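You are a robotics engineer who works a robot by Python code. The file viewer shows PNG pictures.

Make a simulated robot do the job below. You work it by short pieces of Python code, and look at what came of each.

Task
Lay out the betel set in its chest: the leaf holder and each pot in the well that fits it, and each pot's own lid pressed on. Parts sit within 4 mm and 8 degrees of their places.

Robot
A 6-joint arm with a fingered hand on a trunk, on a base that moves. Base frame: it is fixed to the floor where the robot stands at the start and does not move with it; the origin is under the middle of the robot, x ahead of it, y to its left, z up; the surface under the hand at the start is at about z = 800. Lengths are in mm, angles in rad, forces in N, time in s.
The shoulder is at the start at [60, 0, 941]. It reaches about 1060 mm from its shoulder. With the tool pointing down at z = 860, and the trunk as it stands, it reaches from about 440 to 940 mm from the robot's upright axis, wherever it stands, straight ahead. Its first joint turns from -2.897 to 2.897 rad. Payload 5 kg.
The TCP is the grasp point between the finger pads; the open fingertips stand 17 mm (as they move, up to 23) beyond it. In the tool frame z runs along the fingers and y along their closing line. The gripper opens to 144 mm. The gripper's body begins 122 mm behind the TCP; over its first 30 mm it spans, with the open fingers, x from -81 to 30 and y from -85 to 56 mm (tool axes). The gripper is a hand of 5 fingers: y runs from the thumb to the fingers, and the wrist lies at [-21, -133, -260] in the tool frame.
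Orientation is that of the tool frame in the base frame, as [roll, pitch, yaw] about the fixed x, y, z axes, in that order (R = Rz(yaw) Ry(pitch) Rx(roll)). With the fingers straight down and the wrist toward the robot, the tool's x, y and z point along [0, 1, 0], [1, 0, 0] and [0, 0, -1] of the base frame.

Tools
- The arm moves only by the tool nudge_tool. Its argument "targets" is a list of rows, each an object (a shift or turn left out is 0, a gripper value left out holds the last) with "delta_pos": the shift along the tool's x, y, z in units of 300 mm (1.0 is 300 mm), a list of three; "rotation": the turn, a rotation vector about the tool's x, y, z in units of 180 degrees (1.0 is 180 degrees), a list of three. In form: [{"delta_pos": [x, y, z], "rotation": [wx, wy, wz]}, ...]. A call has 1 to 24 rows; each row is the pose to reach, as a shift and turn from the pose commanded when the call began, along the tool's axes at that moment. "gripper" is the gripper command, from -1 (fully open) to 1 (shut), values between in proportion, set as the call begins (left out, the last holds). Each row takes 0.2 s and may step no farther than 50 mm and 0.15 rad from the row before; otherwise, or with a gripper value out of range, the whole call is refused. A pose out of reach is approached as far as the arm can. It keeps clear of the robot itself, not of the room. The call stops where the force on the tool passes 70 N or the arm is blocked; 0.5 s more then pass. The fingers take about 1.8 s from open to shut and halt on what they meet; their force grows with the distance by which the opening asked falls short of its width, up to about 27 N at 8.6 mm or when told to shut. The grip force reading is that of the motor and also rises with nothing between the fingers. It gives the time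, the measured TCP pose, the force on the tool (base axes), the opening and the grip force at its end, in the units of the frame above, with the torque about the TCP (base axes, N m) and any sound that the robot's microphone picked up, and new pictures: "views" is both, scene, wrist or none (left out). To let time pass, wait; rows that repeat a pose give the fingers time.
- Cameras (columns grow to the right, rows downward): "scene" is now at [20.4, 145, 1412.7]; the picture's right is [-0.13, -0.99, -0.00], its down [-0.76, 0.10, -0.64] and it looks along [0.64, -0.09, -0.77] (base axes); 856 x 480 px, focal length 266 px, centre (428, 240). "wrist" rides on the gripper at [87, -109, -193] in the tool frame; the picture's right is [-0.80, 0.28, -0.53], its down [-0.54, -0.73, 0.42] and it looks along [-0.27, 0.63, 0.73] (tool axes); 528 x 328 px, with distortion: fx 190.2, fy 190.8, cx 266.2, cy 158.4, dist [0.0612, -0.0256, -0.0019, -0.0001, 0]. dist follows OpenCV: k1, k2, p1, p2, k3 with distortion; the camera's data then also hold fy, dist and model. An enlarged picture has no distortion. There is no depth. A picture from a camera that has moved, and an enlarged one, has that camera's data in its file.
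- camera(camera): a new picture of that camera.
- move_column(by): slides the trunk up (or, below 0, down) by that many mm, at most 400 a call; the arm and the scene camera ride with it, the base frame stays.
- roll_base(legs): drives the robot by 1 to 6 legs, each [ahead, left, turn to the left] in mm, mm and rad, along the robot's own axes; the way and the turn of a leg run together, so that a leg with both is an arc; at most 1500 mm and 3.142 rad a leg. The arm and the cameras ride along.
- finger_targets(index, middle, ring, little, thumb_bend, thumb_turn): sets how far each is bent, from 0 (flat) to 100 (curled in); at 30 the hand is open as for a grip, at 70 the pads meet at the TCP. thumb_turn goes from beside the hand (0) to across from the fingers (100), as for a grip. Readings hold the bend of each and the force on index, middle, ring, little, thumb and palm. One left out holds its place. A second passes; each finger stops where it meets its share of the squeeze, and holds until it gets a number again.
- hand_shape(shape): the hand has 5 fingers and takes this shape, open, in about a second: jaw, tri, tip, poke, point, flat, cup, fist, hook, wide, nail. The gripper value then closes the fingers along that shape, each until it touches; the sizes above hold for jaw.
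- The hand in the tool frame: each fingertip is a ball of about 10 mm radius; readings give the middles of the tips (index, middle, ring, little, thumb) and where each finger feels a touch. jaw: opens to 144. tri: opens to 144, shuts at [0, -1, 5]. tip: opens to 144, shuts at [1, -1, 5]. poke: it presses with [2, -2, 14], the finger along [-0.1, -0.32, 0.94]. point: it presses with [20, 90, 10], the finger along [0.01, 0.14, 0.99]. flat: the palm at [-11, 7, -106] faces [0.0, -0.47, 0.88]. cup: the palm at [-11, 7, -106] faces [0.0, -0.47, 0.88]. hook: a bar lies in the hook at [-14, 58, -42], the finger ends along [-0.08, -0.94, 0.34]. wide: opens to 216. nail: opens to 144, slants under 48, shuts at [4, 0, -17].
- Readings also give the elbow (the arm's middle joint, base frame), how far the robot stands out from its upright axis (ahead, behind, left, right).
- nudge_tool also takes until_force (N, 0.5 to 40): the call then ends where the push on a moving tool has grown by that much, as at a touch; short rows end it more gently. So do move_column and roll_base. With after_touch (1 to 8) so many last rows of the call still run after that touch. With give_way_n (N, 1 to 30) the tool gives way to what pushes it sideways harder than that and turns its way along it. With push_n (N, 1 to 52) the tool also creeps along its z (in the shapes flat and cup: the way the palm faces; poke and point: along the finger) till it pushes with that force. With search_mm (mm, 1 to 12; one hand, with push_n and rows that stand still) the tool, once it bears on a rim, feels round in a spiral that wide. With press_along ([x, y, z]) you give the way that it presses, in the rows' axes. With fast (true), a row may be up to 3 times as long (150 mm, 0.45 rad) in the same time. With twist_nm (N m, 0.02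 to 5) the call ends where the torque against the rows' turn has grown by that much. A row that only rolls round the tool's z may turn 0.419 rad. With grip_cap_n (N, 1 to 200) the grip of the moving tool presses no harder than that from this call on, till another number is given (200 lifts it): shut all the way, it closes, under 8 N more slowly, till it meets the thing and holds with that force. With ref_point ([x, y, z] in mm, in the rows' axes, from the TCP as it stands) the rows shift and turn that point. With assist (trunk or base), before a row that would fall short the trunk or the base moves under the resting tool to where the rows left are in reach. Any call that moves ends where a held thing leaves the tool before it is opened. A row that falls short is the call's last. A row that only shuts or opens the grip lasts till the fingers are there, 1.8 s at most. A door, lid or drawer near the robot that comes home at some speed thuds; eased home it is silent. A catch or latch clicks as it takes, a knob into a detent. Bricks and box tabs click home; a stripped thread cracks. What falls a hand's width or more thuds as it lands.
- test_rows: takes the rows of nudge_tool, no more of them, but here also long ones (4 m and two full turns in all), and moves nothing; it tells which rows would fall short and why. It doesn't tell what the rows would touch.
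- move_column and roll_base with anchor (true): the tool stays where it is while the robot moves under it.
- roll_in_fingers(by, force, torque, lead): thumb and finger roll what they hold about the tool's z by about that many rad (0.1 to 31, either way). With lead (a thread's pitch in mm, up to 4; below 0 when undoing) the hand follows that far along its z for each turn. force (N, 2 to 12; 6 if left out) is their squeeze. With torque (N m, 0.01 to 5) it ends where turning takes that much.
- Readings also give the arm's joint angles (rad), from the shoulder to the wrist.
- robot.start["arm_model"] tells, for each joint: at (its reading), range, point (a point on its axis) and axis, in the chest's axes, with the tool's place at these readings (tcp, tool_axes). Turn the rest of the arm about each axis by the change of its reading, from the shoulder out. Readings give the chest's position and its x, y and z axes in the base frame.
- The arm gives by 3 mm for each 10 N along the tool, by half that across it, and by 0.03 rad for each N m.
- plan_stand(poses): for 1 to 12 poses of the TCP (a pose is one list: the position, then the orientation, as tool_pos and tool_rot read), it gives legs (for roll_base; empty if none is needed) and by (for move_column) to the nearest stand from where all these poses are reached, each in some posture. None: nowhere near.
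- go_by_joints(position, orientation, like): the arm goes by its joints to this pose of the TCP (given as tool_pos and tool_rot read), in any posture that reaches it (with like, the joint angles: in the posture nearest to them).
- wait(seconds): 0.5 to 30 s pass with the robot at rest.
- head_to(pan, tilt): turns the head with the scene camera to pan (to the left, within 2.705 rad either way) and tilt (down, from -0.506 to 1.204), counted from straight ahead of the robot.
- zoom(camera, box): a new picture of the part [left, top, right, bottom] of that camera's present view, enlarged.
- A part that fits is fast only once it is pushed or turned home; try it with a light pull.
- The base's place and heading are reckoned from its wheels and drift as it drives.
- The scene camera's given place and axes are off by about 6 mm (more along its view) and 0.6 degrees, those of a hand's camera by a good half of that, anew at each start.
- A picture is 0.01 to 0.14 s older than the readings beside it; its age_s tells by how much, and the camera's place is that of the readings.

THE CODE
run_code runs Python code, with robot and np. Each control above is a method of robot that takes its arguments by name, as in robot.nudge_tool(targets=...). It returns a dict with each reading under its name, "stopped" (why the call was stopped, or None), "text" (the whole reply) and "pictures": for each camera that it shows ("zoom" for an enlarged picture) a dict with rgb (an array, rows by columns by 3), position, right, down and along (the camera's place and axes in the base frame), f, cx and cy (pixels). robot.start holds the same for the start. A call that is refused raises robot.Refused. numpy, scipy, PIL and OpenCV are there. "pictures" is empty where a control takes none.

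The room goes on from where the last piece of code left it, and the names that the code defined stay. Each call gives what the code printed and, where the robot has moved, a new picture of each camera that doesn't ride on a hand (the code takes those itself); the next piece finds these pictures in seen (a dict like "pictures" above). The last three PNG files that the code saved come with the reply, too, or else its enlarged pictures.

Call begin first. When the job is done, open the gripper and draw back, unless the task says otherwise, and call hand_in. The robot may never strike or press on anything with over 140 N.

Request:
begin()

```text
The code runs in /workdir/runs/start0.
clock: 0.0
tool_pos: [463.2, -234.5, 1038.4]
tool_rot: [-3.141, 0.0, 1.571]
contact_force: [0.1, -0.3, -0.2]
ft_torque: [-0.03, 0.0, 0.01]
opening: 143.6
grip_force: 0.1
shape: jaw
bend: [30.0, 30.0, 30.0, 30.0, 30.0, 97.0]
finger forces: [0.0, 0.0, 0.1, 0.1, 0.1, 0.0]
fingertips: [[9.5, 81.6, 5.7], [-16.5, 81.6, 5.9], [-38.8, 82.2, 0.5], [-60.7, 80.3, -26.4], [0.3, -83.0, 3.0]]
joint angles: [0.761, -0.223, 0.0, 1.881, 0.162, 1.227, -1.257]
elbow: [33.6, 26.2, 1296.1]
trunk travel left (down, up): [-350.0, 240.0]
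robot x, y, heading: [-1.1, 0.9, -0.002]
stands out: [571.0, 319.0, 319.0, 324.0]
chest position: [0.3, 0.4, 940.8]
chest axes: [[1.0, 0.0, -0.0003], [0.0, 1.0, 0.0001], [0.0003, -0.0001, 1.0]]
head pan, tilt: [-0.133, 0.874]
at 0 s; pictures: scene
```

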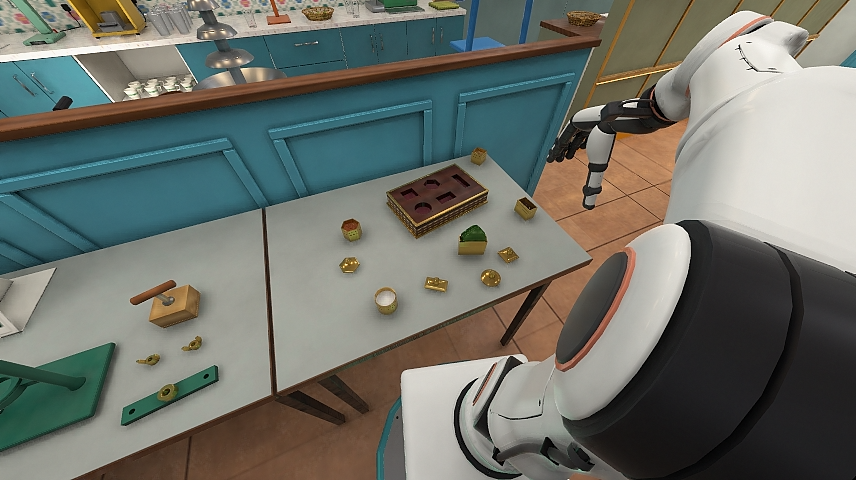

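```python
import numpy as np, cv2, json
from PIL import Image
print({k:v for k,v in robot.start.items() if k not in('pictures','text')})
r=robot.zoom(camera='scene',box=[320,130,560,330])
p=r['pictures']['zoom']
print({k:(v if k!='rgb' else v.shape) for k,v in p.items()})
Image.fromarray(p['rgb']).save('a.png')
r=robot.zoom(camera='scene',box=[375,140,505,245])
Image.fromarray(r['pictures']['zoom']['rgb']).save('b.png')
r=robot.camera(camera='wrist')
Image.fromarray(r['pictures']['wrist']['rgb']).save('c.png')
print({k:(v if k!='rgb' else v.shape) for k,v in r['pictures']['wrist'].items()})
```

```text
{'stopped': None, 'clock': 0.0, 'tool_pos': [463.2, -234.5, 1038.4], 'tool_rot': [-3.141, 0.0, 1.571], 'contact_force': [0.1, -0.3, -0.2], 'ft_torque': [-0.03, 0.0, 0.01], 'opening': 143.6, 'grip_force': 0.1, 'shape': 'jaw', 'bend': [30.0, 30.0, 30.0, 30.0, 30.0, 97.0], 'finger forces': [0.0, 0.0, 0.1, 0.1, 0.1, 0.0], 'fingertips': [[9.5, 81.6, 5.7], [-16.5, 81.6, 5.9], [-38.8, 82.2, 0.5], [-60.7, 80.3, -26.4], [0.3, -83.0, 3.0]], 'joint angles': [0.761, -0.223, 0.0, 1.881, 0.162, 1.227, -1.257], 'elbow': [33.6, 26.2, 1296.1], 'trunk travel left (down, up)': [-350.0, 240.0], 'robot x, y, heading': [-1.1, 0.9, -0.002], 'stands out': [571.0, 319.0, 319.0, 324.0], 'chest position': [0.3, 0.4, 940.8], 'chest axes': [[1.0, 0.0, -0.0003], [0.0, 1.0, 0.0001], [0.0003, -0.0001, 1.0]], 'head pan, tilt': [-0.133, 0.874], 'arm_model': {'at': [0.76061, -0.22427, 0.0, 1.88094, 0.16162, 1.22697, -1.25664], 'range': [[-2.86234, 2.86234], [-1.46608, 2.05949], [0.0, 0.0], [0.03491, 2.56563], [-2.86234, 2.86234], [-2.86234, 2.86234], [-3.00197, 3.00197]], 'point': [[59.8, 0.1, -171.4], [59.7, 0.1, 0.3], [42.6, 16.4, 103.7], [30.3, 28.0, 353.8], [127.5, -64.4, 381.6], [328.8, -256.1, 357.7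], [371.0, -256.1, 301.8]], 'axis': [[0.0003, -0.0001, -1.0], [0.6894, 0.7244, 0.0001], [0.0, 0.0, 0.0], [0.6894, 0.7244, 0.0001], [0.7218, -0.6868, -0.0855], [0.9588, 0.2673, 0.0962], [0.6019, -0.0004, -0.7986]], 'slides': [False, False, False, False, False, False, False], 'tcp': [462.2, -234.9, 97.5], 'tool_axes': [[0.0003, 1.0, -0.0002], [1.0, -0.0003, 0.0], [0.0, -0.0002, -1.0]]}}
{'position': array([  20.4,  145. , 1412.7]), 'right': array([-1.325e-01, -9.912e-01, -1.000e-04]), 'down': array([-0.76  ,  0.1016, -0.6419]), 'along': array([ 0.6362, -0.085 , -0.7668]), 'f': 639.4, 'cx': 399.2, 'cy': 264.0, 'age_s': 0.121, 'rgb': (480, 856, 3)}
{'position': array([ 353.2, -147.8, 1230.6]), 'right': array([ 0.2847, -0.7966,  0.5332]), 'down': array([-0.7267, -0.5421, -0.422 ]), 'along': array([ 0.6252, -0.2673, -0.7333]), 'f': 190.2, 'cx': 266.2, 'cy': 158.4, 'fy': 190.8, 'dist': array([ 0.0612, -0.0256, -0.0019, -0.0001,  0.    ]), 'model': 'radial', 'age_s': 0.107, 'rgb': (328, 528, 3)}
at 0 s; pictures: a.png, b.png, c.png
```

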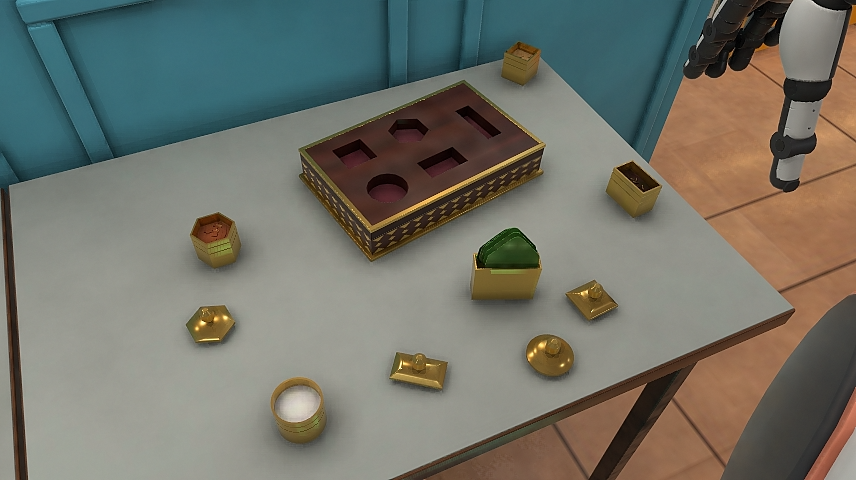

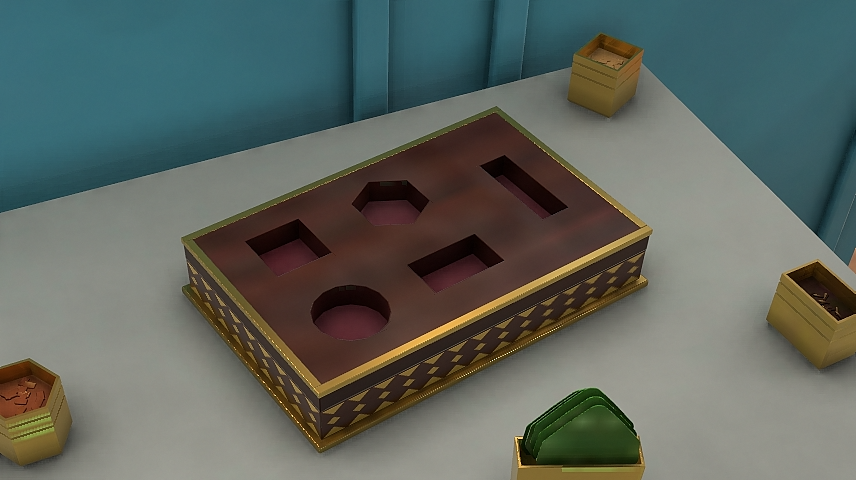

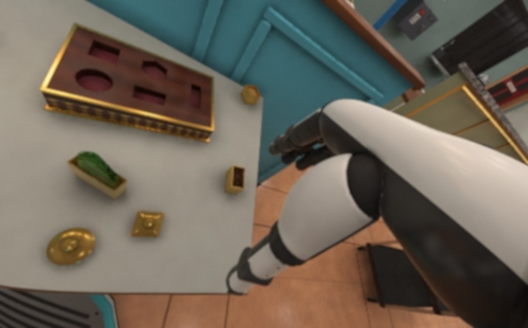

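```python
from scipy.spatial.transform import Rotation as Rot
import pickle
def zoomc(cx,cy,w=143,cam='scene'):
    h=w*480/856 if cam=='scene' else w*328/528
    r=robot.zoom(camera=cam,box=[cx-w/2,cy-h/2,cx+w/2,cy+h/2])
    return r['pictures']['zoom']
def ray(p,u,v):
    if 'dist' in p and p['dist'] is not None:
        K=np.array([[p['f'],0,p['cx']],[0,p.get('fy',p['f']),p['cy']],[0,0,1]])
        x,y=cv2.undistortPoints(np.array([[[u,v]]],float),K,np.array(p['dist']))[0,0]
    else:
        x=(u-p['cx'])/p['f'];y=(v-p['cy'])/p['f']
    d=p['along']+x*p['right']+y*p['down']
    return np.array(p['position']),d/np.linalg.norm(d)
def onz(p,u,v,z):
    o,d=ray(p,u,v); return o+d*(z-o[2])/d[2]
def proj(p,X):
    X=np.atleast_2d(X)-p['position']
    c=np.stack([X@p['right'],X@p['down'],X@p['along']],1)
    if 'dist' in p and p['dist'] is not None:
        K=np.array([[p['f'],0,p['cx']],[0,p.get('fy',p['f']),p['cy']],[0,0,1]])
        return cv2.projectPoints(c,np.zeros(3),np.zeros(3),K,np.array(p['dist']))[0][:,0]
    return np.stack([p['cx']+p['f']*c[:,0]/c[:,2],p['cy']+p['f']*c[:,1]/c[:,2]],1)
def save(p,n,s=1):
    im=Image.fromarray(p['rgb'] if isinstance(p,dict) else p)
    if s!=1: im=im.resize((int(im.width*s),int(im.height*s)),Image.BICUBIC)
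    im.save(n)
Z0={}
Z0['chest']=zoomc(437,198)
Z0['L']=zoomc(385,270,143)
Z0['R']=zoomc(490,255,143)
for k,n in zip(['chest','L','R'],'abc'): save(Z0[k],n+'.png',1.5)
S=robot.start['pictures']['scene']
for n,(u,v) in dict(hexpot=(351,236),hexlid=(349,267),roundpot=(386,306),rectlid=(436,285),roundlid=(490,279),sqlid=(508,256),leaf=(472,251),rectpot=(525,214),sqpot=(478,161),chestc=(415,238),tabcorner=(592,259),tabc2=(487,147)).items():
    print(n,onz(S,u,v,800).round())
```

```text
hexpot [575. 307. 800.]
hexlid [461. 306. 800.]
roundpot [331. 209. 800.]
rectlid [373.  77. 800.]
roundlid [372. -69. 800.]
sqlid [ 439. -141.  800.]
leaf [471. -44. 800.]
rectpot [ 597. -252.  800.]
sqpot [ 910. -175.  800.]
chestc [542. 115. 800.]
tabcorner [ 398. -374.  800.]
tabc2 [1005. -239.  800.]
at 0 s; pictures: a.png, b.png, c.png
```

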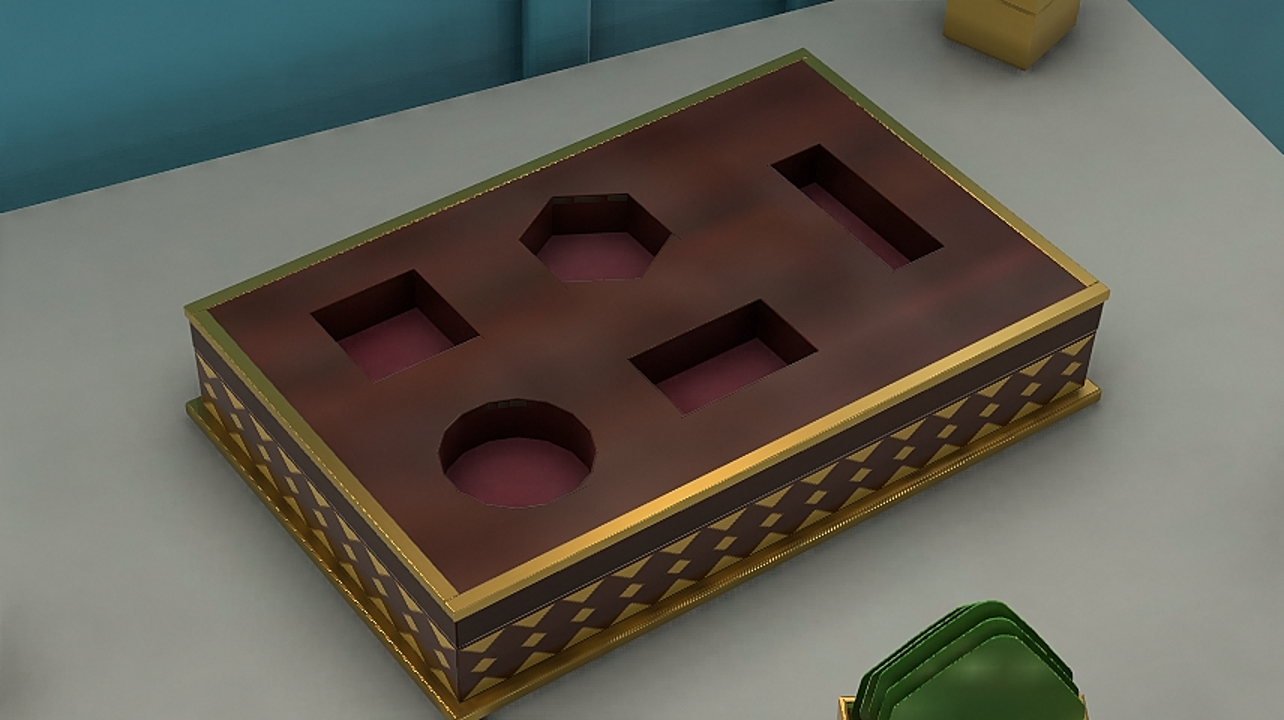

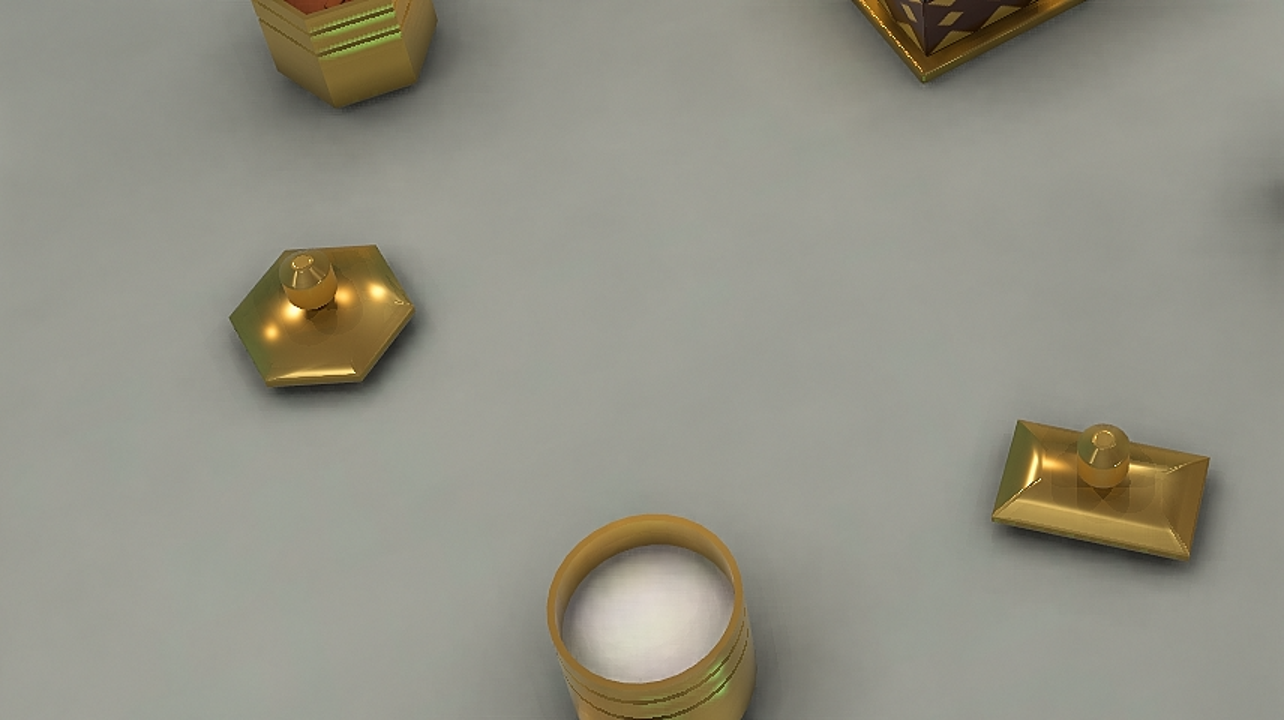

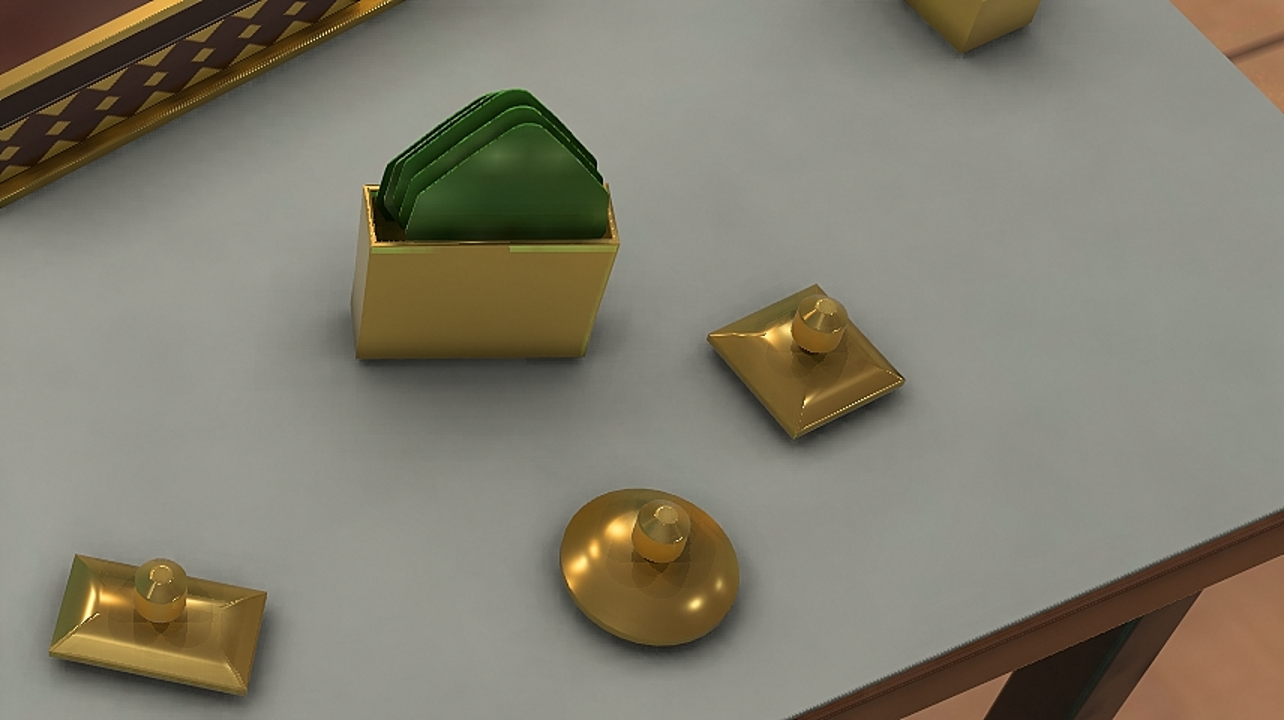

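```python
Z0['hexpot']=zoomc(351,245,143)
Z0['roundpot']=zoomc(410,295,143)
Z0['rp']=zoomc(505,183,143)
for k,n in zip(['hexpot','roundpot','rp'],'abc'): save(Z0[k],n+'.png',1.5)
```

```text
at 0 s; pictures: a.png, b.png, c.png
```

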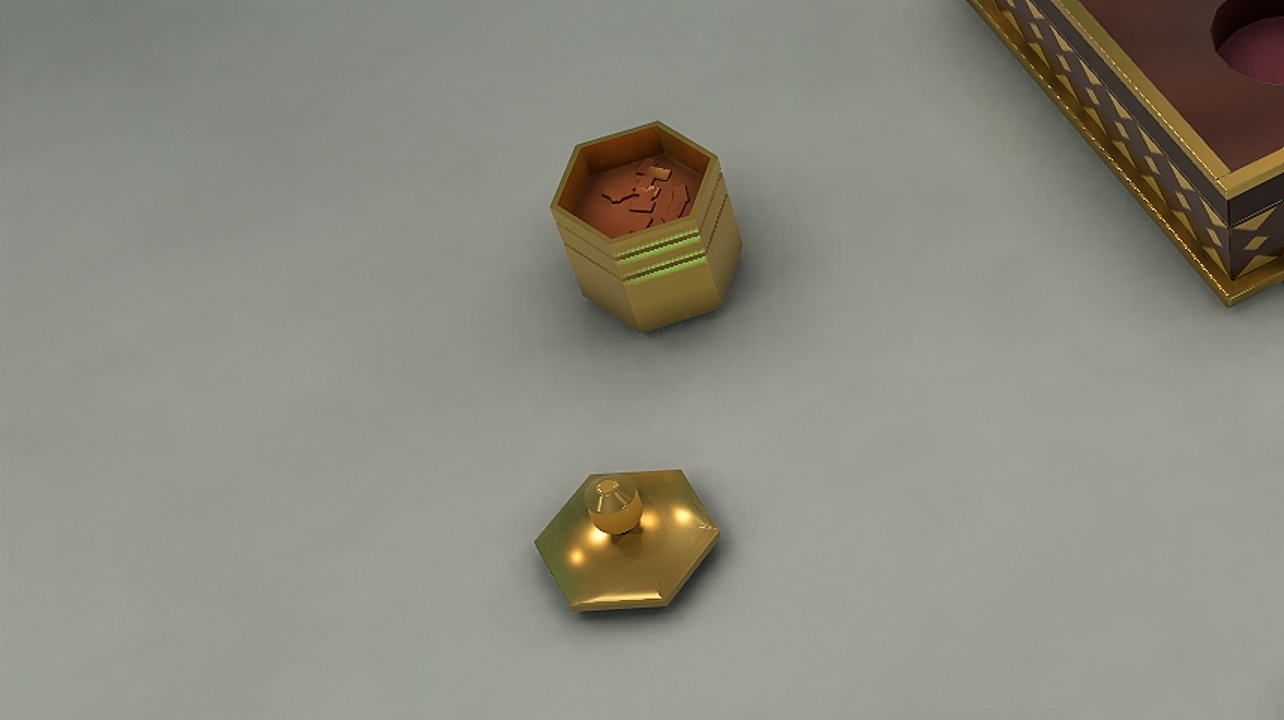

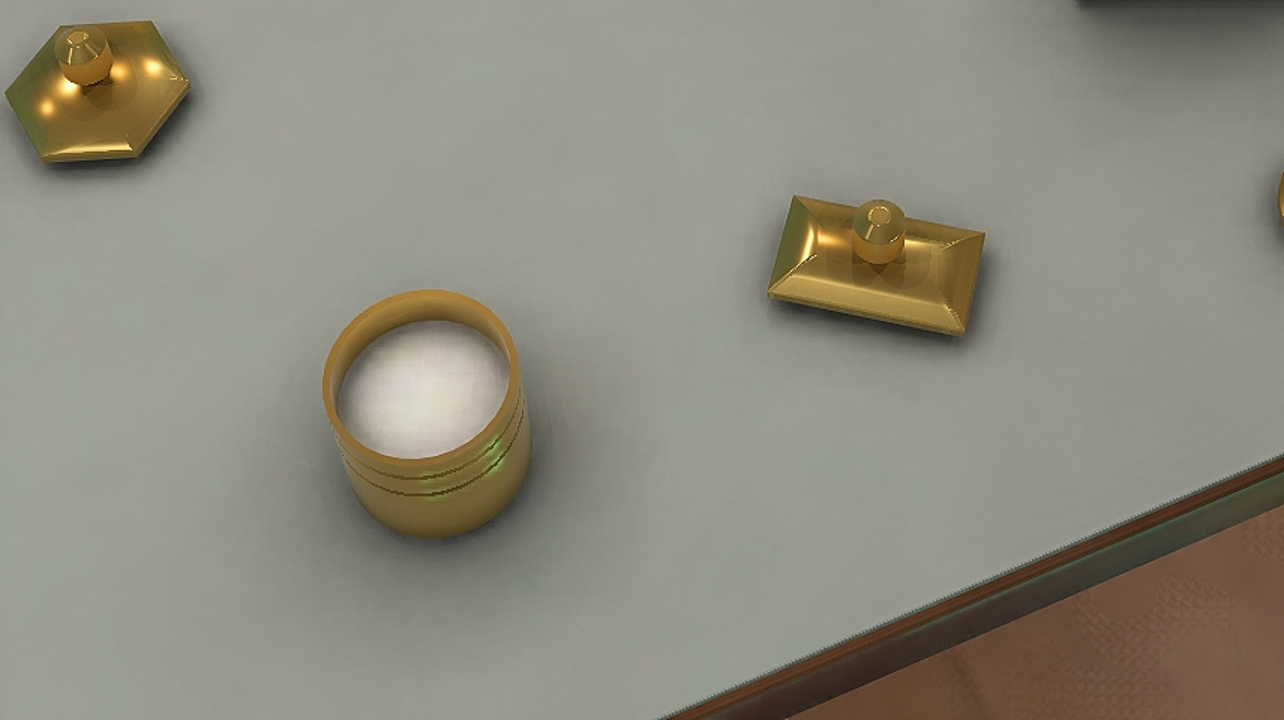

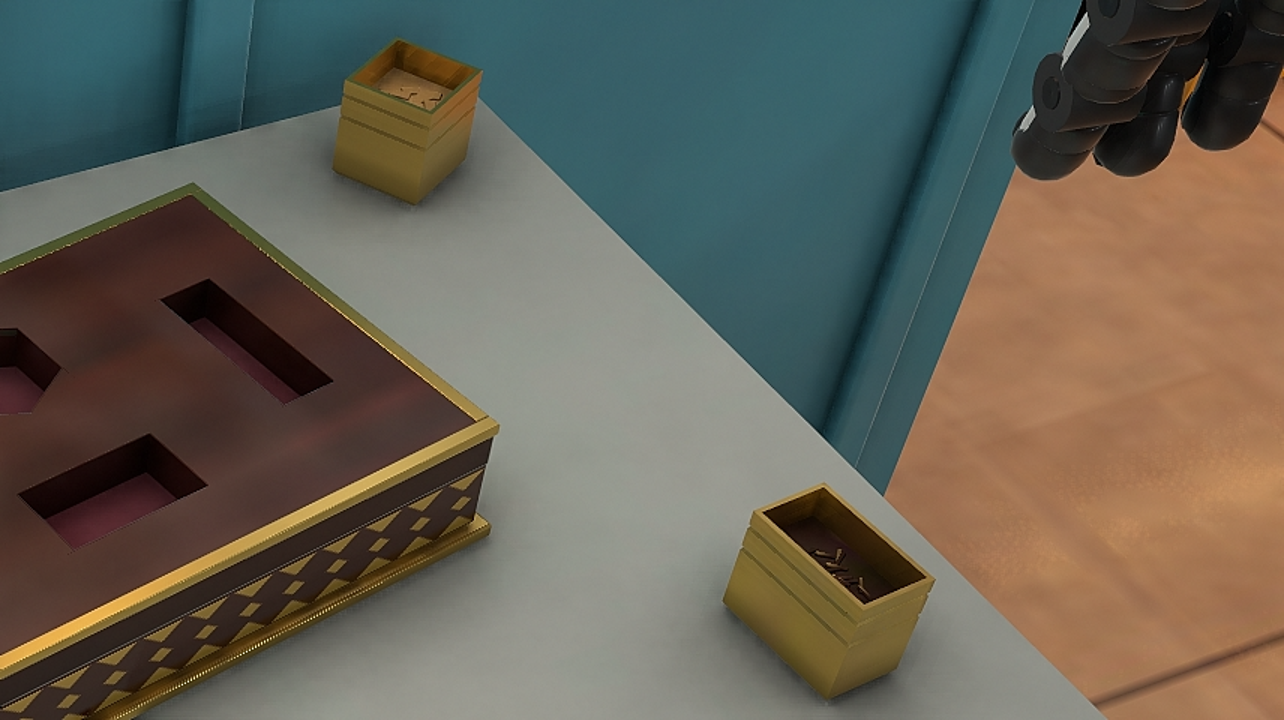

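```python
np.set_printoptions(precision=1,suppress=True,linewidth=160)
def P(p,uv,z,s=1.5): return onz(p,uv[0]/s,uv[1]/s,z)
def height(p,bot,top,z0=800,s=1.5):
    B=P(p,bot,z0,s); o,d=ray(p,top[0]/s,top[1]/s)
    t=((B[:2]-o[:2])@d[:2])/(d[:2]@d[:2]); X=o+t*d
    return B,X[2],np.linalg.norm(X[:2]-B[:2])
def poly(p,pts,z,s=1.5,name=''):
    X=np.array([P(p,q,z,s) for q in pts]); E=np.roll(X,-1,0)-X
    print(name,'c',X.mean(0),'len',np.linalg.norm(E,axis=1),'ang',np.degrees(np.arctan2(E[:,1],E[:,0])))
    return X
print('chest',height(Z0['chest'],(1101,397),(1109,290)),height(Z0['chest'],(187,411),(185,307)))
print('hexpot',height(Z0['hexpot'],(641,333),(612,243)),height(Z0['hexpot'],(720,307),(697,220)))
print('rectpot',height(Z0['rp'],(831,699),(863,609)),height(Z0['rp'],(724,601),(753,511)))
print('sqpot',height(Z0['rp'],(415,205),(432,114)),height(Z0['rp'],(333,170),(345,81)))
print('leaf',height(Z0['R'],(357,359),(371,245)),height(Z0['R'],(584,357),(620,243)))
for z in (850,855,860):
    print(z)
    poly(Z0['chest'],[(185,307),(804,48),(1109,290),(455,610)],z,name='chest')
    poly(Z0['chest'],[(311,313),(415,269),(480,335),(374,382)],z,name='sq')
    poly(Z0['chest'],[(628,359),(761,299),(818,350),(684,414)],z,name='rect')
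    poly(Z0['chest'],[(771,165),(820,144),(944,246),(895,269)],z,name='slot')
    poly(Z0['chest'],[(519,239),(551,196),(628,193),(672,233),(643,278),(565,282)],z,name='hex')
    poly(Z0['chest'],[(439,455),(517,399),(596,452),(517,507)],z,name='round')
```

```text
chest (array([ 668.3, -148.1,  800. ]), np.float64(850.3338258582761), np.float64(5.797997302080294)) (array([706.4, 195.7, 800. ]), np.float64(849.4351336649624), np.float64(5.20785071707669))
hexpot (array([551.6, 305.9, 800. ]), np.float64(844.6090624442448), np.float64(0.6939611455162968)) (array([559.5, 280.2, 800. ]), np.float64(842.9200793959824), np.float64(1.057468907135369))
rectpot (array([ 566.6, -243.7,  800. ]), np.float64(843.4728459206206), np.float64(1.335588870135291)) (array([ 620., -223.,  800.]), np.float64(843.6539025336541), np.float64(0.5230927279194659))
sqpot (array([ 877.4, -173.6,  800. ]), np.float64(844.8811138738229), np.float64(0.4833654909410524)) (array([ 907.9, -144.3,  800. ]), np.float64(843.98637076746), np.float64(0.24299708316551843))
leaf (array([462.1,  -1.5, 800. ]), np.float64(857.0701523693587), np.float64(0.7585567678480035)) (array([453.3, -73.5, 800. ]), np.float64(857.8611507077014), np.float64(1.5951687414501263))
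850
chest c [689.   23.5 850. ] len [283.9 181.9 282.3 180.7] ang [ -63.1 -153.9  116.6   26.7]
sq c [686.6 116.1 850. ] len [44.1 44.3 44.3 44.4] ang [ -63.5 -153.8  116.7   25.9]
rect c [654.7   2.3 850. ] len [58.7 33.6 59.  34.3] ang [ -63.8 -153.7  116.8   25.8]
slot c [731.9 -62.3 850. ] len [23.8 74.8 23.5 75.1] ang [ -63.7 -153.8  116.9   26.4]
hex c [726.3  37.5 850. ] len [28.3 29.2 28.8 28.4 28.6 30.1] ang [ -32.3  -94.  -154.   148.8   86.9   26.9]
round c [614.5  80.7 850. ] len [38.5 38.2 37.6 36.8] ang [ -50.5 -142.1  127.4   39.3]
855
chest c [683.1  24.6 855. ] len [281.4 180.3 279.7 179.1] ang [ -63.1 -153.9  116.6   26.7]
sq c [680.7 116.3 855. ] len [43.7 43.9 43.9 44. ] ang [ -63.5 -153.8  116.7   25.9]
rect c [649.    3.6 855. ] len [58.2 33.3 58.5 34. ] ang [ -63.8 -153.7  116.8   25.8]
slot c [725.6 -60.5 855. ] len [23.5 74.2 23.3 74.4] ang [ -63.7 -153.8  116.9   26.4]
hex c [720.   38.4 855. ] len [28.  29.  28.6 28.2 28.3 29.8] ang [ -32.3  -94.  -154.   148.8   86.9   26.9]
round c [609.2  81.3 855. ] len [38.2 37.8 37.3 36.4] ang [ -50.5 -142.1  127.4   39.3]
860
chest c [677.1  25.7 860. ] len [278.9 178.7 277.2 177.5] ang [ -63.1 -153.9  116.6   26.7]
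sq c [674.8 116.6 860. ] len [43.3 43.5 43.5 43.6] ang [ -63.5 -153.8  116.7   25.9]
rect c [643.4   4.9 860. ] len [57.7 33.  58.  33.6] ang [ -63.8 -153.7  116.8   25.8]
slot c [719.3 -58.6 860. ] len [23.3 73.5 23.  73.7] ang [ -63.7 -153.8  116.9   26.4]
hex c [713.8  39.4 860. ] len [27.8 28.7 28.3 27.9 28.1 29.6] ang [ -32.3  -94.  -154.   148.8   86.9   26.9]
round c [603.9  81.8 860. ] len [37.8 37.5 36.9 36.1] ang [ -50.5 -142.1  127.4   39.3]
at 0 s; pictures: none, as the robot has not moved
```

```python
c=Z0['chest']
def depth(p,top,bot,z0=850):
    B,z,e=height(p,top,bot,z0); return round(z0-z,1),round(e,1)
print('depth',depth(c,(415,269),(416,307)),depth(c,(761,299),(756,337)),depth(c,(820,144),(815,182)),depth(c,(628,193),(625,233)))
poly(Z0['hexpot'],[(551,207),(577,146),(657,121),(719,157),(697,220),(612,243)],844,name='hexpot')
poly(Z0['rp'],[(753,511),(824,483),(935,579),(863,609)],844,name='rectpot')
poly(Z0['rp'],[(345,81),(398,38),(483,70),(432,114)],844,name='sqpot')
poly(Z0['R'],[(363,185),(609,184),(620,243),(371,245)],857.5,name='leaf')
poly(Z0['roundpot'],[(323,385),(428,289),(520,370),(415,466)],844,name='roundpot')
for z in (806,810):
    poly(Z0['hexpot'],[(534,542),(590,475),(681,469),(719,532),(665,601),(572,606)],z,name='hexlid')
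    poly(Z0['R'],[(76,554),(267,592),(246,690),(50,653)],z,name='rectlid')
    poly(Z0['R'],[(707,337),(817,284),(905,378),(795,436)],z,name='sqlid')
    poly(Z0['R'],[(560,560),(645,488),(740,572),(657,645)],z,name='roundlid')
def ztop(p,xy,uv,s=1.5):
    o,d=ray(p,uv[0]/s,uv[1]/s); t=((np.array(xy)-o[:2])@d[:2])/(d[:2]@d[:2]); X=o+t*d; return X
```

```text
depth (np.float64(17.9), np.float64(0.5)) (np.float64(17.9), np.float64(0.7)) (np.float64(18.0), np.float64(0.5)) (np.float64(18.9), np.float64(0.8))
hexpot c [578.5 299.4 844. ] len [27.4 26.9 28.6 28.  27.2 27.5] ang [ -13.6  -72.2 -132.9  167.4  103.7   48. ]
rectpot c [ 598.9 -247.4  844. ] len [32.4 56.7 32.2 56.7] ang [ -70.  -159.6  109.9   20.6]
sqpot c [ 908.2 -174.7  844. ] len [43.2 42.1 42.7 42.3] ang [ -45.9 -134.7  134.3   46. ]
leaf c [469.2 -39.3 857.5] len [75.6 23.5 75.  23.9] ang [-97.3 172.4  83.   -6.1]
roundpot c [332.1 204.7 844. ] len [37.8 36.1 36.9 35.1] ang [ -48.4 -139.9  130.1   41.6]
hexlid c [464.6 304.4 806. ] len [28.1 28.2 28.8 27.9 27.7 28.4] ang [ -33.1  -92.9 -154.1  146.7   86.1   27.6]
rectlid c [372.2  76.3 806. ] len [57.5 33.1 57.1 34.1] ang [-110.7  159.2   70.3  -20.1]
sqlid c [ 439.5 -140.8  806. ] len [44.8 42.8 44.6 43.5] ang [ -68.8 -159.4  112.1   20.8]
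roundlid c [371.7 -70.4 806. ] len [38.6 37.8 37.4 37.6] ang [ -56.3 -149.1  123.3   32.8]
hexlid c [461.7 303.3 810. ] len [27.9 28.  28.6 27.7 27.5 28.2] ang [ -33.1  -92.9 -154.1  146.7   86.1   27.6]
rectlid c [369.9  76.8 810. ] len [57.1 32.9 56.8 33.9] ang [-110.7  159.2   70.3  -20.1]
sqlid c [ 436.7 -138.9  810. ] len [44.5 42.5 44.3 43.2] ang [ -68.8 -159.4  112.1   20.8]
roundlid c [369.4 -69.  810. ] len [38.3 37.6 37.1 37.3] ang [ -56.3 -149.1  123.3   32.8]
at 0 s; pictures: none, as the robot has not moved
```

```python
def show(r,keys=('clock','stopped','tool_pos','tool_rot','contact_force','ft_torque','opening','grip_force','finger forces','fingertips')):
    print({k:r.get(k) for k in keys if k in r})
r=robot.hand_shape(shape='tri'); print(r['text'])
for g in (0.0,0.3,0.6):
    r=robot.nudge_tool(targets=[{'delta_pos':[0,0,0]}],gripper=g)
    print(g,r['opening'],r['bend'],r['fingertips'])
    if g==0.3:
        r=robot.zoom(camera='scene',box=[500,40,740,230]); save(r['pictures']['zoom'],'a.png')
r=robot.hand_shape(shape='tip'); print(r['opening'],r['bend'],r['fingertips'])
for g in (0.0,0.3,0.6,0.8):
    r=robot.nudge_tool(targets=[{'delta_pos':[0,0,0]}],gripper=g)
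    print(g,r['opening'],r['bend'],r['fingertips'])
r=robot.zoom(camera='scene',box=[500,40,740,230]); save(r['pictures']['zoom'],'b.png')
r=robot.zoom(camera='wrist',box=[30,10,330,197]); save(r['pictures']['zoom'],'c.png',2)
print({k:(v if k!='rgb' else v.shape) for k,v in r['pictures']['zoom'].items()})
```

```text
clock: 0.9
tool_pos: [463.1, -234.5, 1038.6]
tool_rot: [-3.141, 0.0, 1.569]
contact_force: [-0.8, 0.2, -0.2]
ft_torque: [-0.02, 0.0, 0.0]
opening: 143.6
grip_force: 0.1
shape: tri
bend: [30.0, 30.0, 94.0, 93.0, 31.0, 97.0]
finger forces: [0.0, 0.0, 0.0, 0.1, 0.1, 0.1]
fingertips: [[12.3, 80.5, 5.1], [-13.0, 82.1, 6.0], [-35.7, -10.4, -74.1], [-52.0, -13.3, -79.8], [0.3, -83.0, 3.0]]
joint angles: [0.761, -0.225, 0.0, 1.881, 0.161, 1.225, -1.255]
elbow: [30.3, 28.1, 1297.2]
trunk travel left (down, up): [-350.0, 240.0]
robot x, y, heading: [-1.1, 0.9, -0.002]
stands out: [570.0, 319.0, 319.0, 324.0]
chest position: [0.2, 0.4, 940.8]
chest axes: [[1.0, 0.0, -0.0003], [0.0, 1.0, 0.0001], [0.0003, -0.0001, 1.0]]
head pan, tilt: [-0.133, 0.874]
0.0 71.4 [51.0, 50.0, 95.0, 96.0, 50.0, 100.0] [[12.0, 44.0, 5.6], [-13.1, 46.0, 5.4], [-35.2, -9.8, -79.2], [-50.9, -12.1, -88.3], [-0.3, -45.9, 5.0]]
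0.3 48.1 [56.0, 56.0, 95.0, 96.0, 57.0, 100.0] [[12.5, 34.9, 5.9], [-11.7, 34.6, 6.4], [-35.4, -10.1, -78.0], [-51.9, -11.8, -87.0], [0.0, -36.3, 4.9]]
0.6 24.9 [62.0, 62.0, 95.0, 96.0, 64.0, 100.0] [[12.2, 23.2, 5.9], [-12.4, 24.4, 4.6], [-35.1, -10.3, -79.4], [-52.2, -11.5, -87.9], [-0.1, -23.1, 3.7]]
139.4 [30.0, 92.0, 95.0, 96.0, 31.0, 100.0] [[0.8, 81.3, 4.1], [-13.0, -4.7, -64.9], [-34.3, -10.1, -78.2], [-52.2, -11.5, -87.9], [0.0, -81.6, 2.7]]
0.0 70.2 [50.0, 93.0, 95.0, 96.0, 51.0, 100.0] [[-0.5, 46.0, 5.9], [-11.9, -4.6, -66.7], [-34.3, -10.1, -78.2], [-50.4, -10.7, -88.2], [-0.7, -47.0, 3.8]]
0.3 51.7 [56.0, 93.0, 95.0, 96.0, 55.0, 100.0] [[0.3, 34.2, 4.7], [-11.9, -4.6, -66.7], [-34.3, -10.1, -78.2], [-51.8, -11.1, -88.3], [-0.2, -35.6, 4.6]]
0.6 25.0 [62.0, 93.0, 95.0, 96.0, 63.0, 100.0] [[-0.1, 24.0, 5.7], [-11.9, -4.6, -66.7], [-34.9, -10.3, -79.0], [-51.7, -11.7, -88.1], [0.7, -24.5, 4.6]]
0.8 12.1 [65.0, 93.0, 95.0, 96.0, 66.0, 100.0] [[1.5, 17.0, 5.9], [-11.9, -4.6, -66.7], [-34.9, -10.3, -79.0], [-51.6, -12.2, -87.2], [0.5, -18.2, 4.3]]
{'position': array([ 353.4, -148. , 1230.4]), 'right': array([ 0.3, -0.8,  0.5]), 'down': array([-0.7, -0.5, -0.4]), 'along': array([ 0.6, -0.3, -0.7]), 'f': 340.9, 'cx': 414.5, 'cy': 259.2, 'age_s': 0.117, 'rgb': (328, 528, 3)}
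at 12 s; pictures: scene, a.png, b.png, c.png
```

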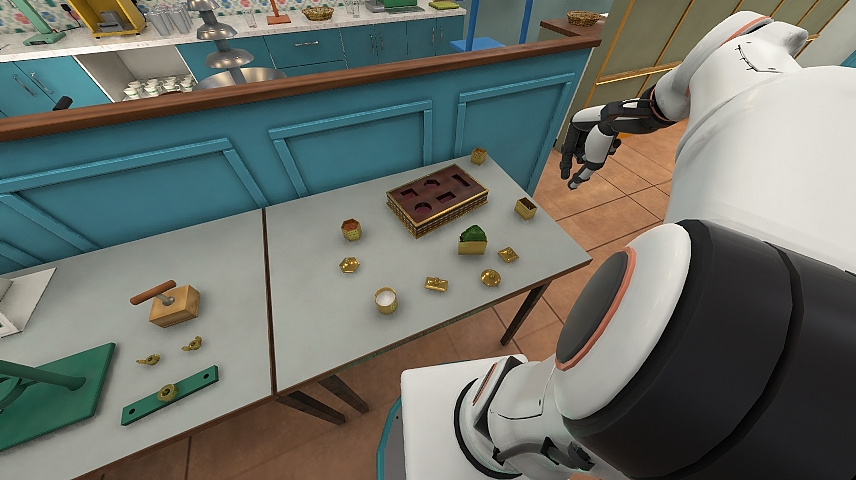

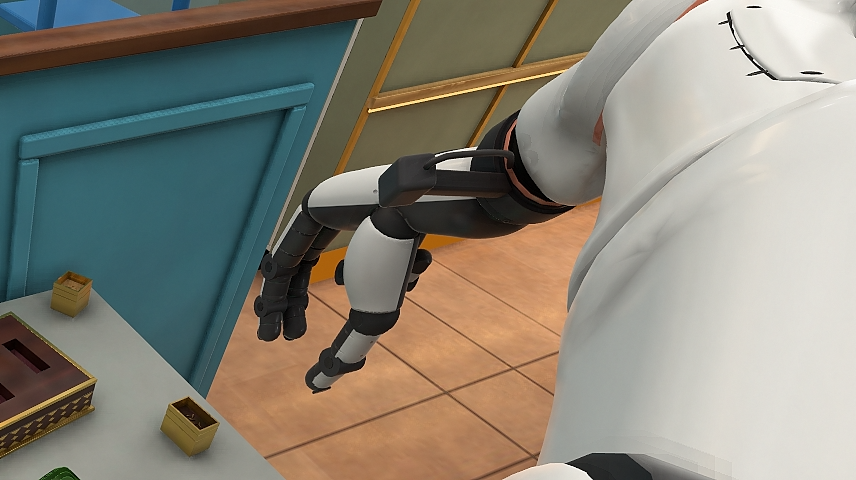

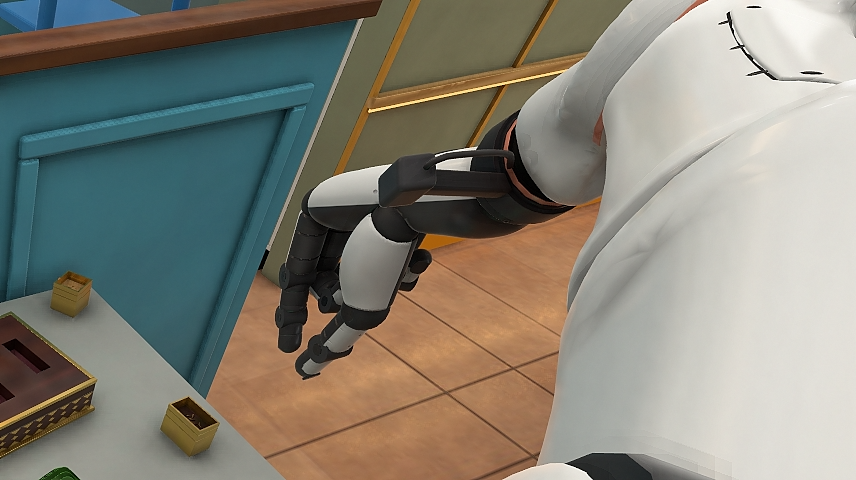

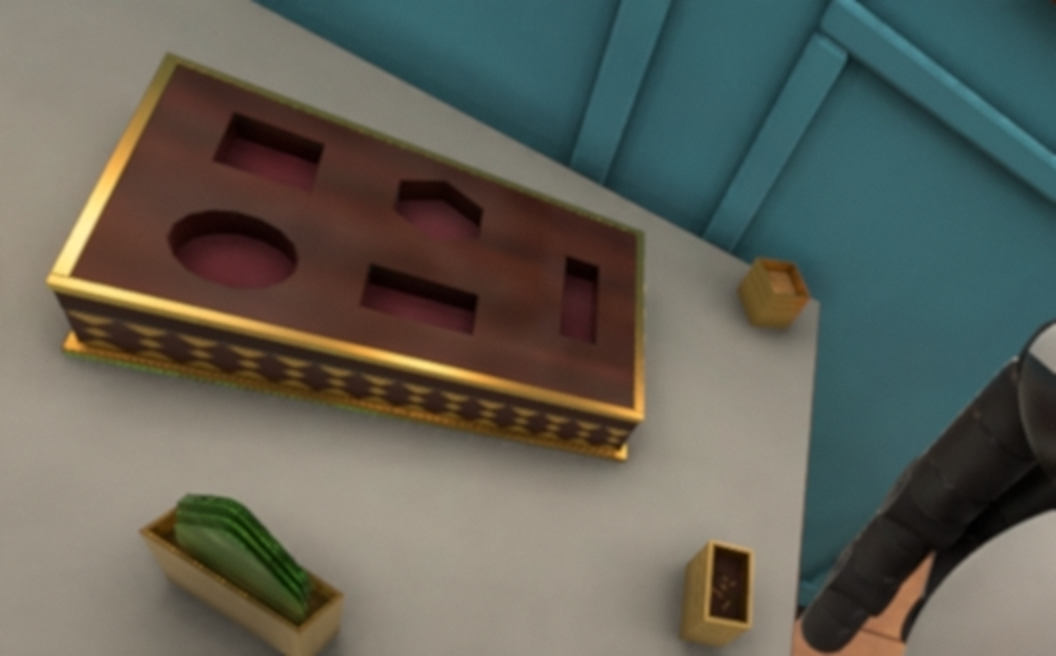

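```python
from scipy.optimize import least_squares
AM=robot.start['arm_model']
def fk(q,full=False):
    R=np.eye(3);t=np.zeros(3);pts=[]
    for i in range(7):
        p=np.array(AM['point'][i]);a=np.array(AM['axis'][i])
        pts.append(R@p+t)
        if np.linalg.norm(a)<.5: continue
        Ri=Rot.from_rotvec(a/np.linalg.norm(a)*(q[i]-AM['at'][i])).as_matrix()
        t=t+R@(p-Ri@p);R=R@Ri
    T=np.array(AM['tool_axes']).T
    if full: return R@np.array(AM['tcp'])+t,R@T,np.array(pts)
    return R@np.array(AM['tcp'])+t,R@T
idx=[0,1,3,4,5,6]
RNG=np.array(AM['range'])
def ik(pos,R,q0,chest=None):
    chest=np.array(ST['chest position']) if chest is None else np.array(chest)
    def f(x):
        q=np.zeros(7);q[idx]=x;p,Rq=fk(q)
        return np.r_[(p+chest-pos),300*Rot.from_matrix(Rq@R.T).as_rotvec()]
    x0=np.clip(np.array(q0)[idx],RNG[idx,0]+1e-3,RNG[idx,1]-1e-3)
    s=least_squares(f,x0,bounds=(RNG[idx,0],RNG[idx,1]),max_nfev=60)
    q=np.zeros(7);q[idx]=s.x
    return q,np.linalg.norm(s.fun)
def Rpsi(psi,tilt=0):
    # psi: heading of tool y in degrees; tilt>0: fingers lean forward (toward +y tool)
    return Rot.from_euler('xyz',[np.pi,0,np.radians(psi+90)]).as_matrix()@Rot.from_rotvec([-np.radians(tilt),0,0]).as_matrix()
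ST=r if 'tool_pos' in r else robot.wait(seconds=0.5)
def upd(r):
    global ST
    if 'tool_pos' in r: ST=r
    return r
def pose(r=None):
    r=r or ST
    return np.array(r['tool_pos'],float),Rot.from_euler('xyz',r['tool_rot']).as_matrix()
def psi_of(R): return np.degrees(np.arctan2(R[1,1],R[0,1]))
def rows_to(pos,R=None,step=30,rstep=0.1,ease=True,frm=None,rv=None):
    p0,R0=frm or pose()
    R=R0 if R is None else R
    d=R0.T@(np.array(pos,float)-p0); w=Rot.from_matrix(R0.T@R).as_rotvec() if rv is None else rv
    k=1.5 if ease else 1.0
    n=max(1,int(np.ceil(k*max(np.linalg.norm(d)/step,np.linalg.norm(w)/rstep))))
    s=np.arange(1,n+1)/n
    if ease: s=3*s**2-2*s**3
    return [(d*a,w*a) for a in s]
def mk(rows): return [{'delta_pos':(d/300).tolist(),'rotation':(w/np.pi).tolist()} for d,w in rows]
def goto(pos,R=None,step=35,rstep=0.12,fix=0,**kw):
    p0,R0=pose(); R=R0 if R is None else R; pos=np.array(pos,float)
    rows=rows_to(pos,R,step,rstep)
    m=int(np.ceil(len(rows)/23))
    for j in range(m):
        a=(j+1)/m
        pj=p0+(pos-p0)*a; Rj=R0@Rot.from_rotvec(Rot.from_matrix(R0.T@R).as_rotvec()*a).as_matrix()
        rows=rows_to(pj,Rj,step,rstep)
        if len(rows)>24: rows=rows_to(pj,Rj,step*1.15,rstep*1.15)
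        r=upd(robot.nudge_tool(targets=mk(rows),**kw))
        if r['stopped']:
            print('STOPPED',r['stopped']); return r
    for _ in range(fix):
        p1,R1=pose()
        if np.linalg.norm(p1-pos)<0.35 and np.linalg.norm(Rot.from_matrix(R1.T@R).as_rotvec())<0.003: break
        r=upd(robot.nudge_tool(targets=mk(rows_to(pos,R,step,rstep))))
    p1,R1=pose()
    if np.linalg.norm(p1-pos)>3: print('SHORT',p1,pos,r['text'][:300])
    return r
def grip(g,n=1,**kw):
    return upd(robot.nudge_tool(targets=[{'delta_pos':[0,0,0]}]*n,gripper=g,**kw))
def st():
    p,R=pose(); print('t',ST['clock'],'p',p,'psi %.2f'%psi_of(R),'z',np.round(R[:,2],3).tolist(),'F',ST['contact_force'],'T',ST['ft_torque'],'open',ST['opening'],'gf',ST['grip_force'],'ff',ST['finger forces'],'stop',ST['stopped'])
ST=robot.wait(seconds=0.5); st()
print(fk(ST['joint angles'])[0]+ST['chest position'])
# table back edge and wall top
print(onz(S,263,208,800),onz(S,487,147,800),onz(S,0,275,800))
print(height(S,(270,207),(255,95),800,1))
r=robot.zoom(camera='scene',box=[400,20,640,200]); Zw=r['pictures']['zoom']; save(Zw,'a.png',1.5)
```

```text
t 13.2 p [ 463.3 -234.6 1038.2] psi 0.01 z [-0.001, -0.0, -1.0] F [-0.8, 0.2, -0.3] T [-0.02, 0.0, -0.01] open 14.2 gf 0.1 ff [0.0, 0.0, 0.0, 0.1, 0.0, 0.1] stop None
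[ 462.5 -234.7 1037.7]
[739.6 604.1 800. ] [1005.  -238.8  800. ] [ 559.8 1240.   800. ]
(array([741.6, 582.1, 800. ]), np.float64(1131.723884760127), np.float64(107.43622636175456))
at 13 s; pictures: scene, a.png
```

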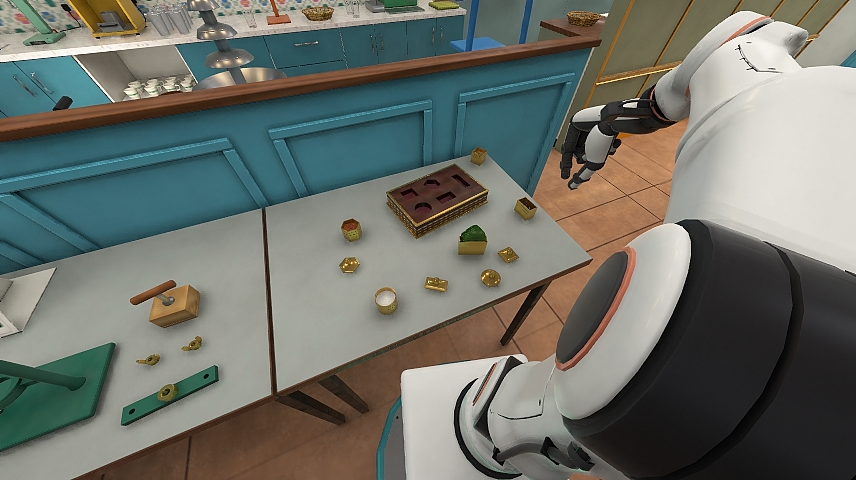

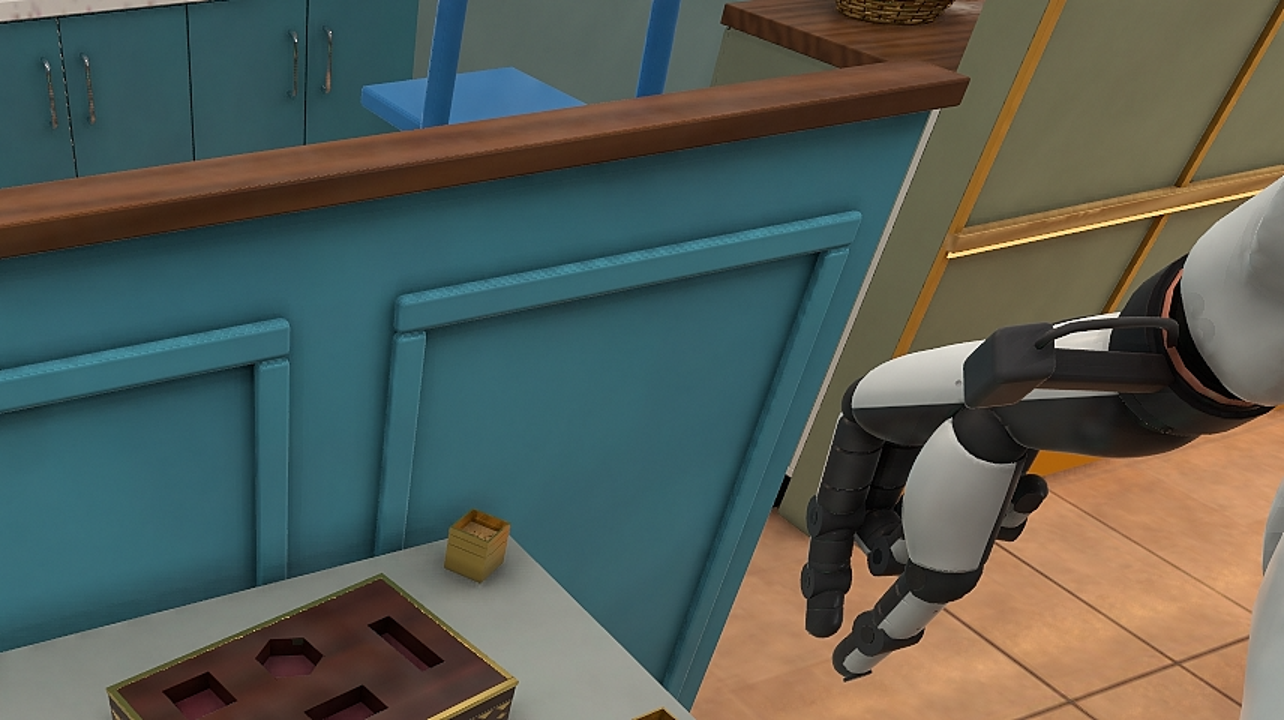

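```python
def wz(X,w=200,cam='wrist',pic=None):
    # zoom centred on world point X
    if cam=='wrist':
        p=wcam()
    else:
        p=scam()
    W,H=(528,328) if cam=='wrist' else (856,480)
    u,v=proj(p,X)[0]; h=w*H/W
    u=np.clip(u,w/2,W-w/2); v=np.clip(v,h/2,H-h/2)
    z=robot.zoom(camera=cam,box=[u-w/2,v-h/2,u+w/2,v+h/2])['pictures']['zoom']
    z['tool']=pose(); z['cam']=cam; z['q']=ST['joint angles']
    return z
def wcam():
    p=robot.camera(camera='wrist')['pictures']['wrist']; p['tool']=pose(); p['cam']='wrist'; return p
def scam():
    p=robot.camera(camera='scene')['pictures']['scene']; p['tool']=pose(); p['cam']='scene'; return p
CC=np.array([689,23.5,850.])
q=ST['joint angles']
for psi,pos in [(0,(600,-110,980)),(30,(690,-120,970)),(60,(760,-100,980)),(-45,(555,-26,980)),(-90,(560,83,980)),(-63,(560,30,980))]:
    q2,e=ik(np.array(pos),Rpsi(psi),q); print(psi,np.round(q2,2).tolist(),round(e,1),fk(q2,True)[2][[3,5,6]]+ST['chest position'])
CAL=[]
r=goto((600,-110,980),Rpsi(0)); st()
z=wz(CC,260); CAL.append(z); save(z,'a.png',2)
w=wcam(); save(w,'b.png',2); W1=w
```

```text
0 [0.31, -0.06, 0.0, 1.86, 0.06, 0.86, -0.69] 0.0 [[  78.3   -5.4 1296.4]
 [ 466.6 -131.3 1240.2]
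 [ 508.8 -131.3 1184.3]]
30 [0.37, 0.33, 0.0, 1.41, 0.24, 1.22, -1.44] 0.0 [[ 202.5  -55.3 1262.3]
 [ 585.1 -205.1 1230.2]
 [ 621.7 -184.  1174.3]]
60 [0.33, 0.83, 0.0, 0.61, 0.03, 1.89, -1.95] 0.0 [[ 331.8  -94.  1150.4]
 [ 711.7 -226.2 1240.2]
 [ 732.8 -189.6 1184.3]]
-45 [-0.14, -0.16, 0.0, 1.97, -0.93, 1.18, 0.84] 0.0 [[  41.2   -2.1 1296.4]
 [ 445.7   53.2 1240.3]
 [ 475.5   23.4 1184.3]]
-90 [-0.42, 0.22, 0.0, 1.54, -1.27, 2.05, 1.33] 0.0 [[ 164.6   47.6 1277.9]
 [ 538.7  216.3 1240.3]
 [ 538.7  174.2 1184.3]]
-63 [-0.32, -0.01, 0.0, 1.81, -1.12, 1.54, 1.14] 0.0 [[  92.6   11.3 1295.3]
 [ 480.5  139.1 1240.3]
 [ 499.6  101.6 1184.3]]
t 16.0 p [ 599.5 -109.7  980.7] psi 0.01 z [-0.003, -0.0, -1.0] F [1.0, -0.6, -0.8] T [-0.04, 0.01, 0.0] open 14.2 gf 0.0 ff [0.0, 0.0, 0.1, 0.0, 0.1, 0.0] stop None
at 16 s; pictures: scene, a.png, b.png
```

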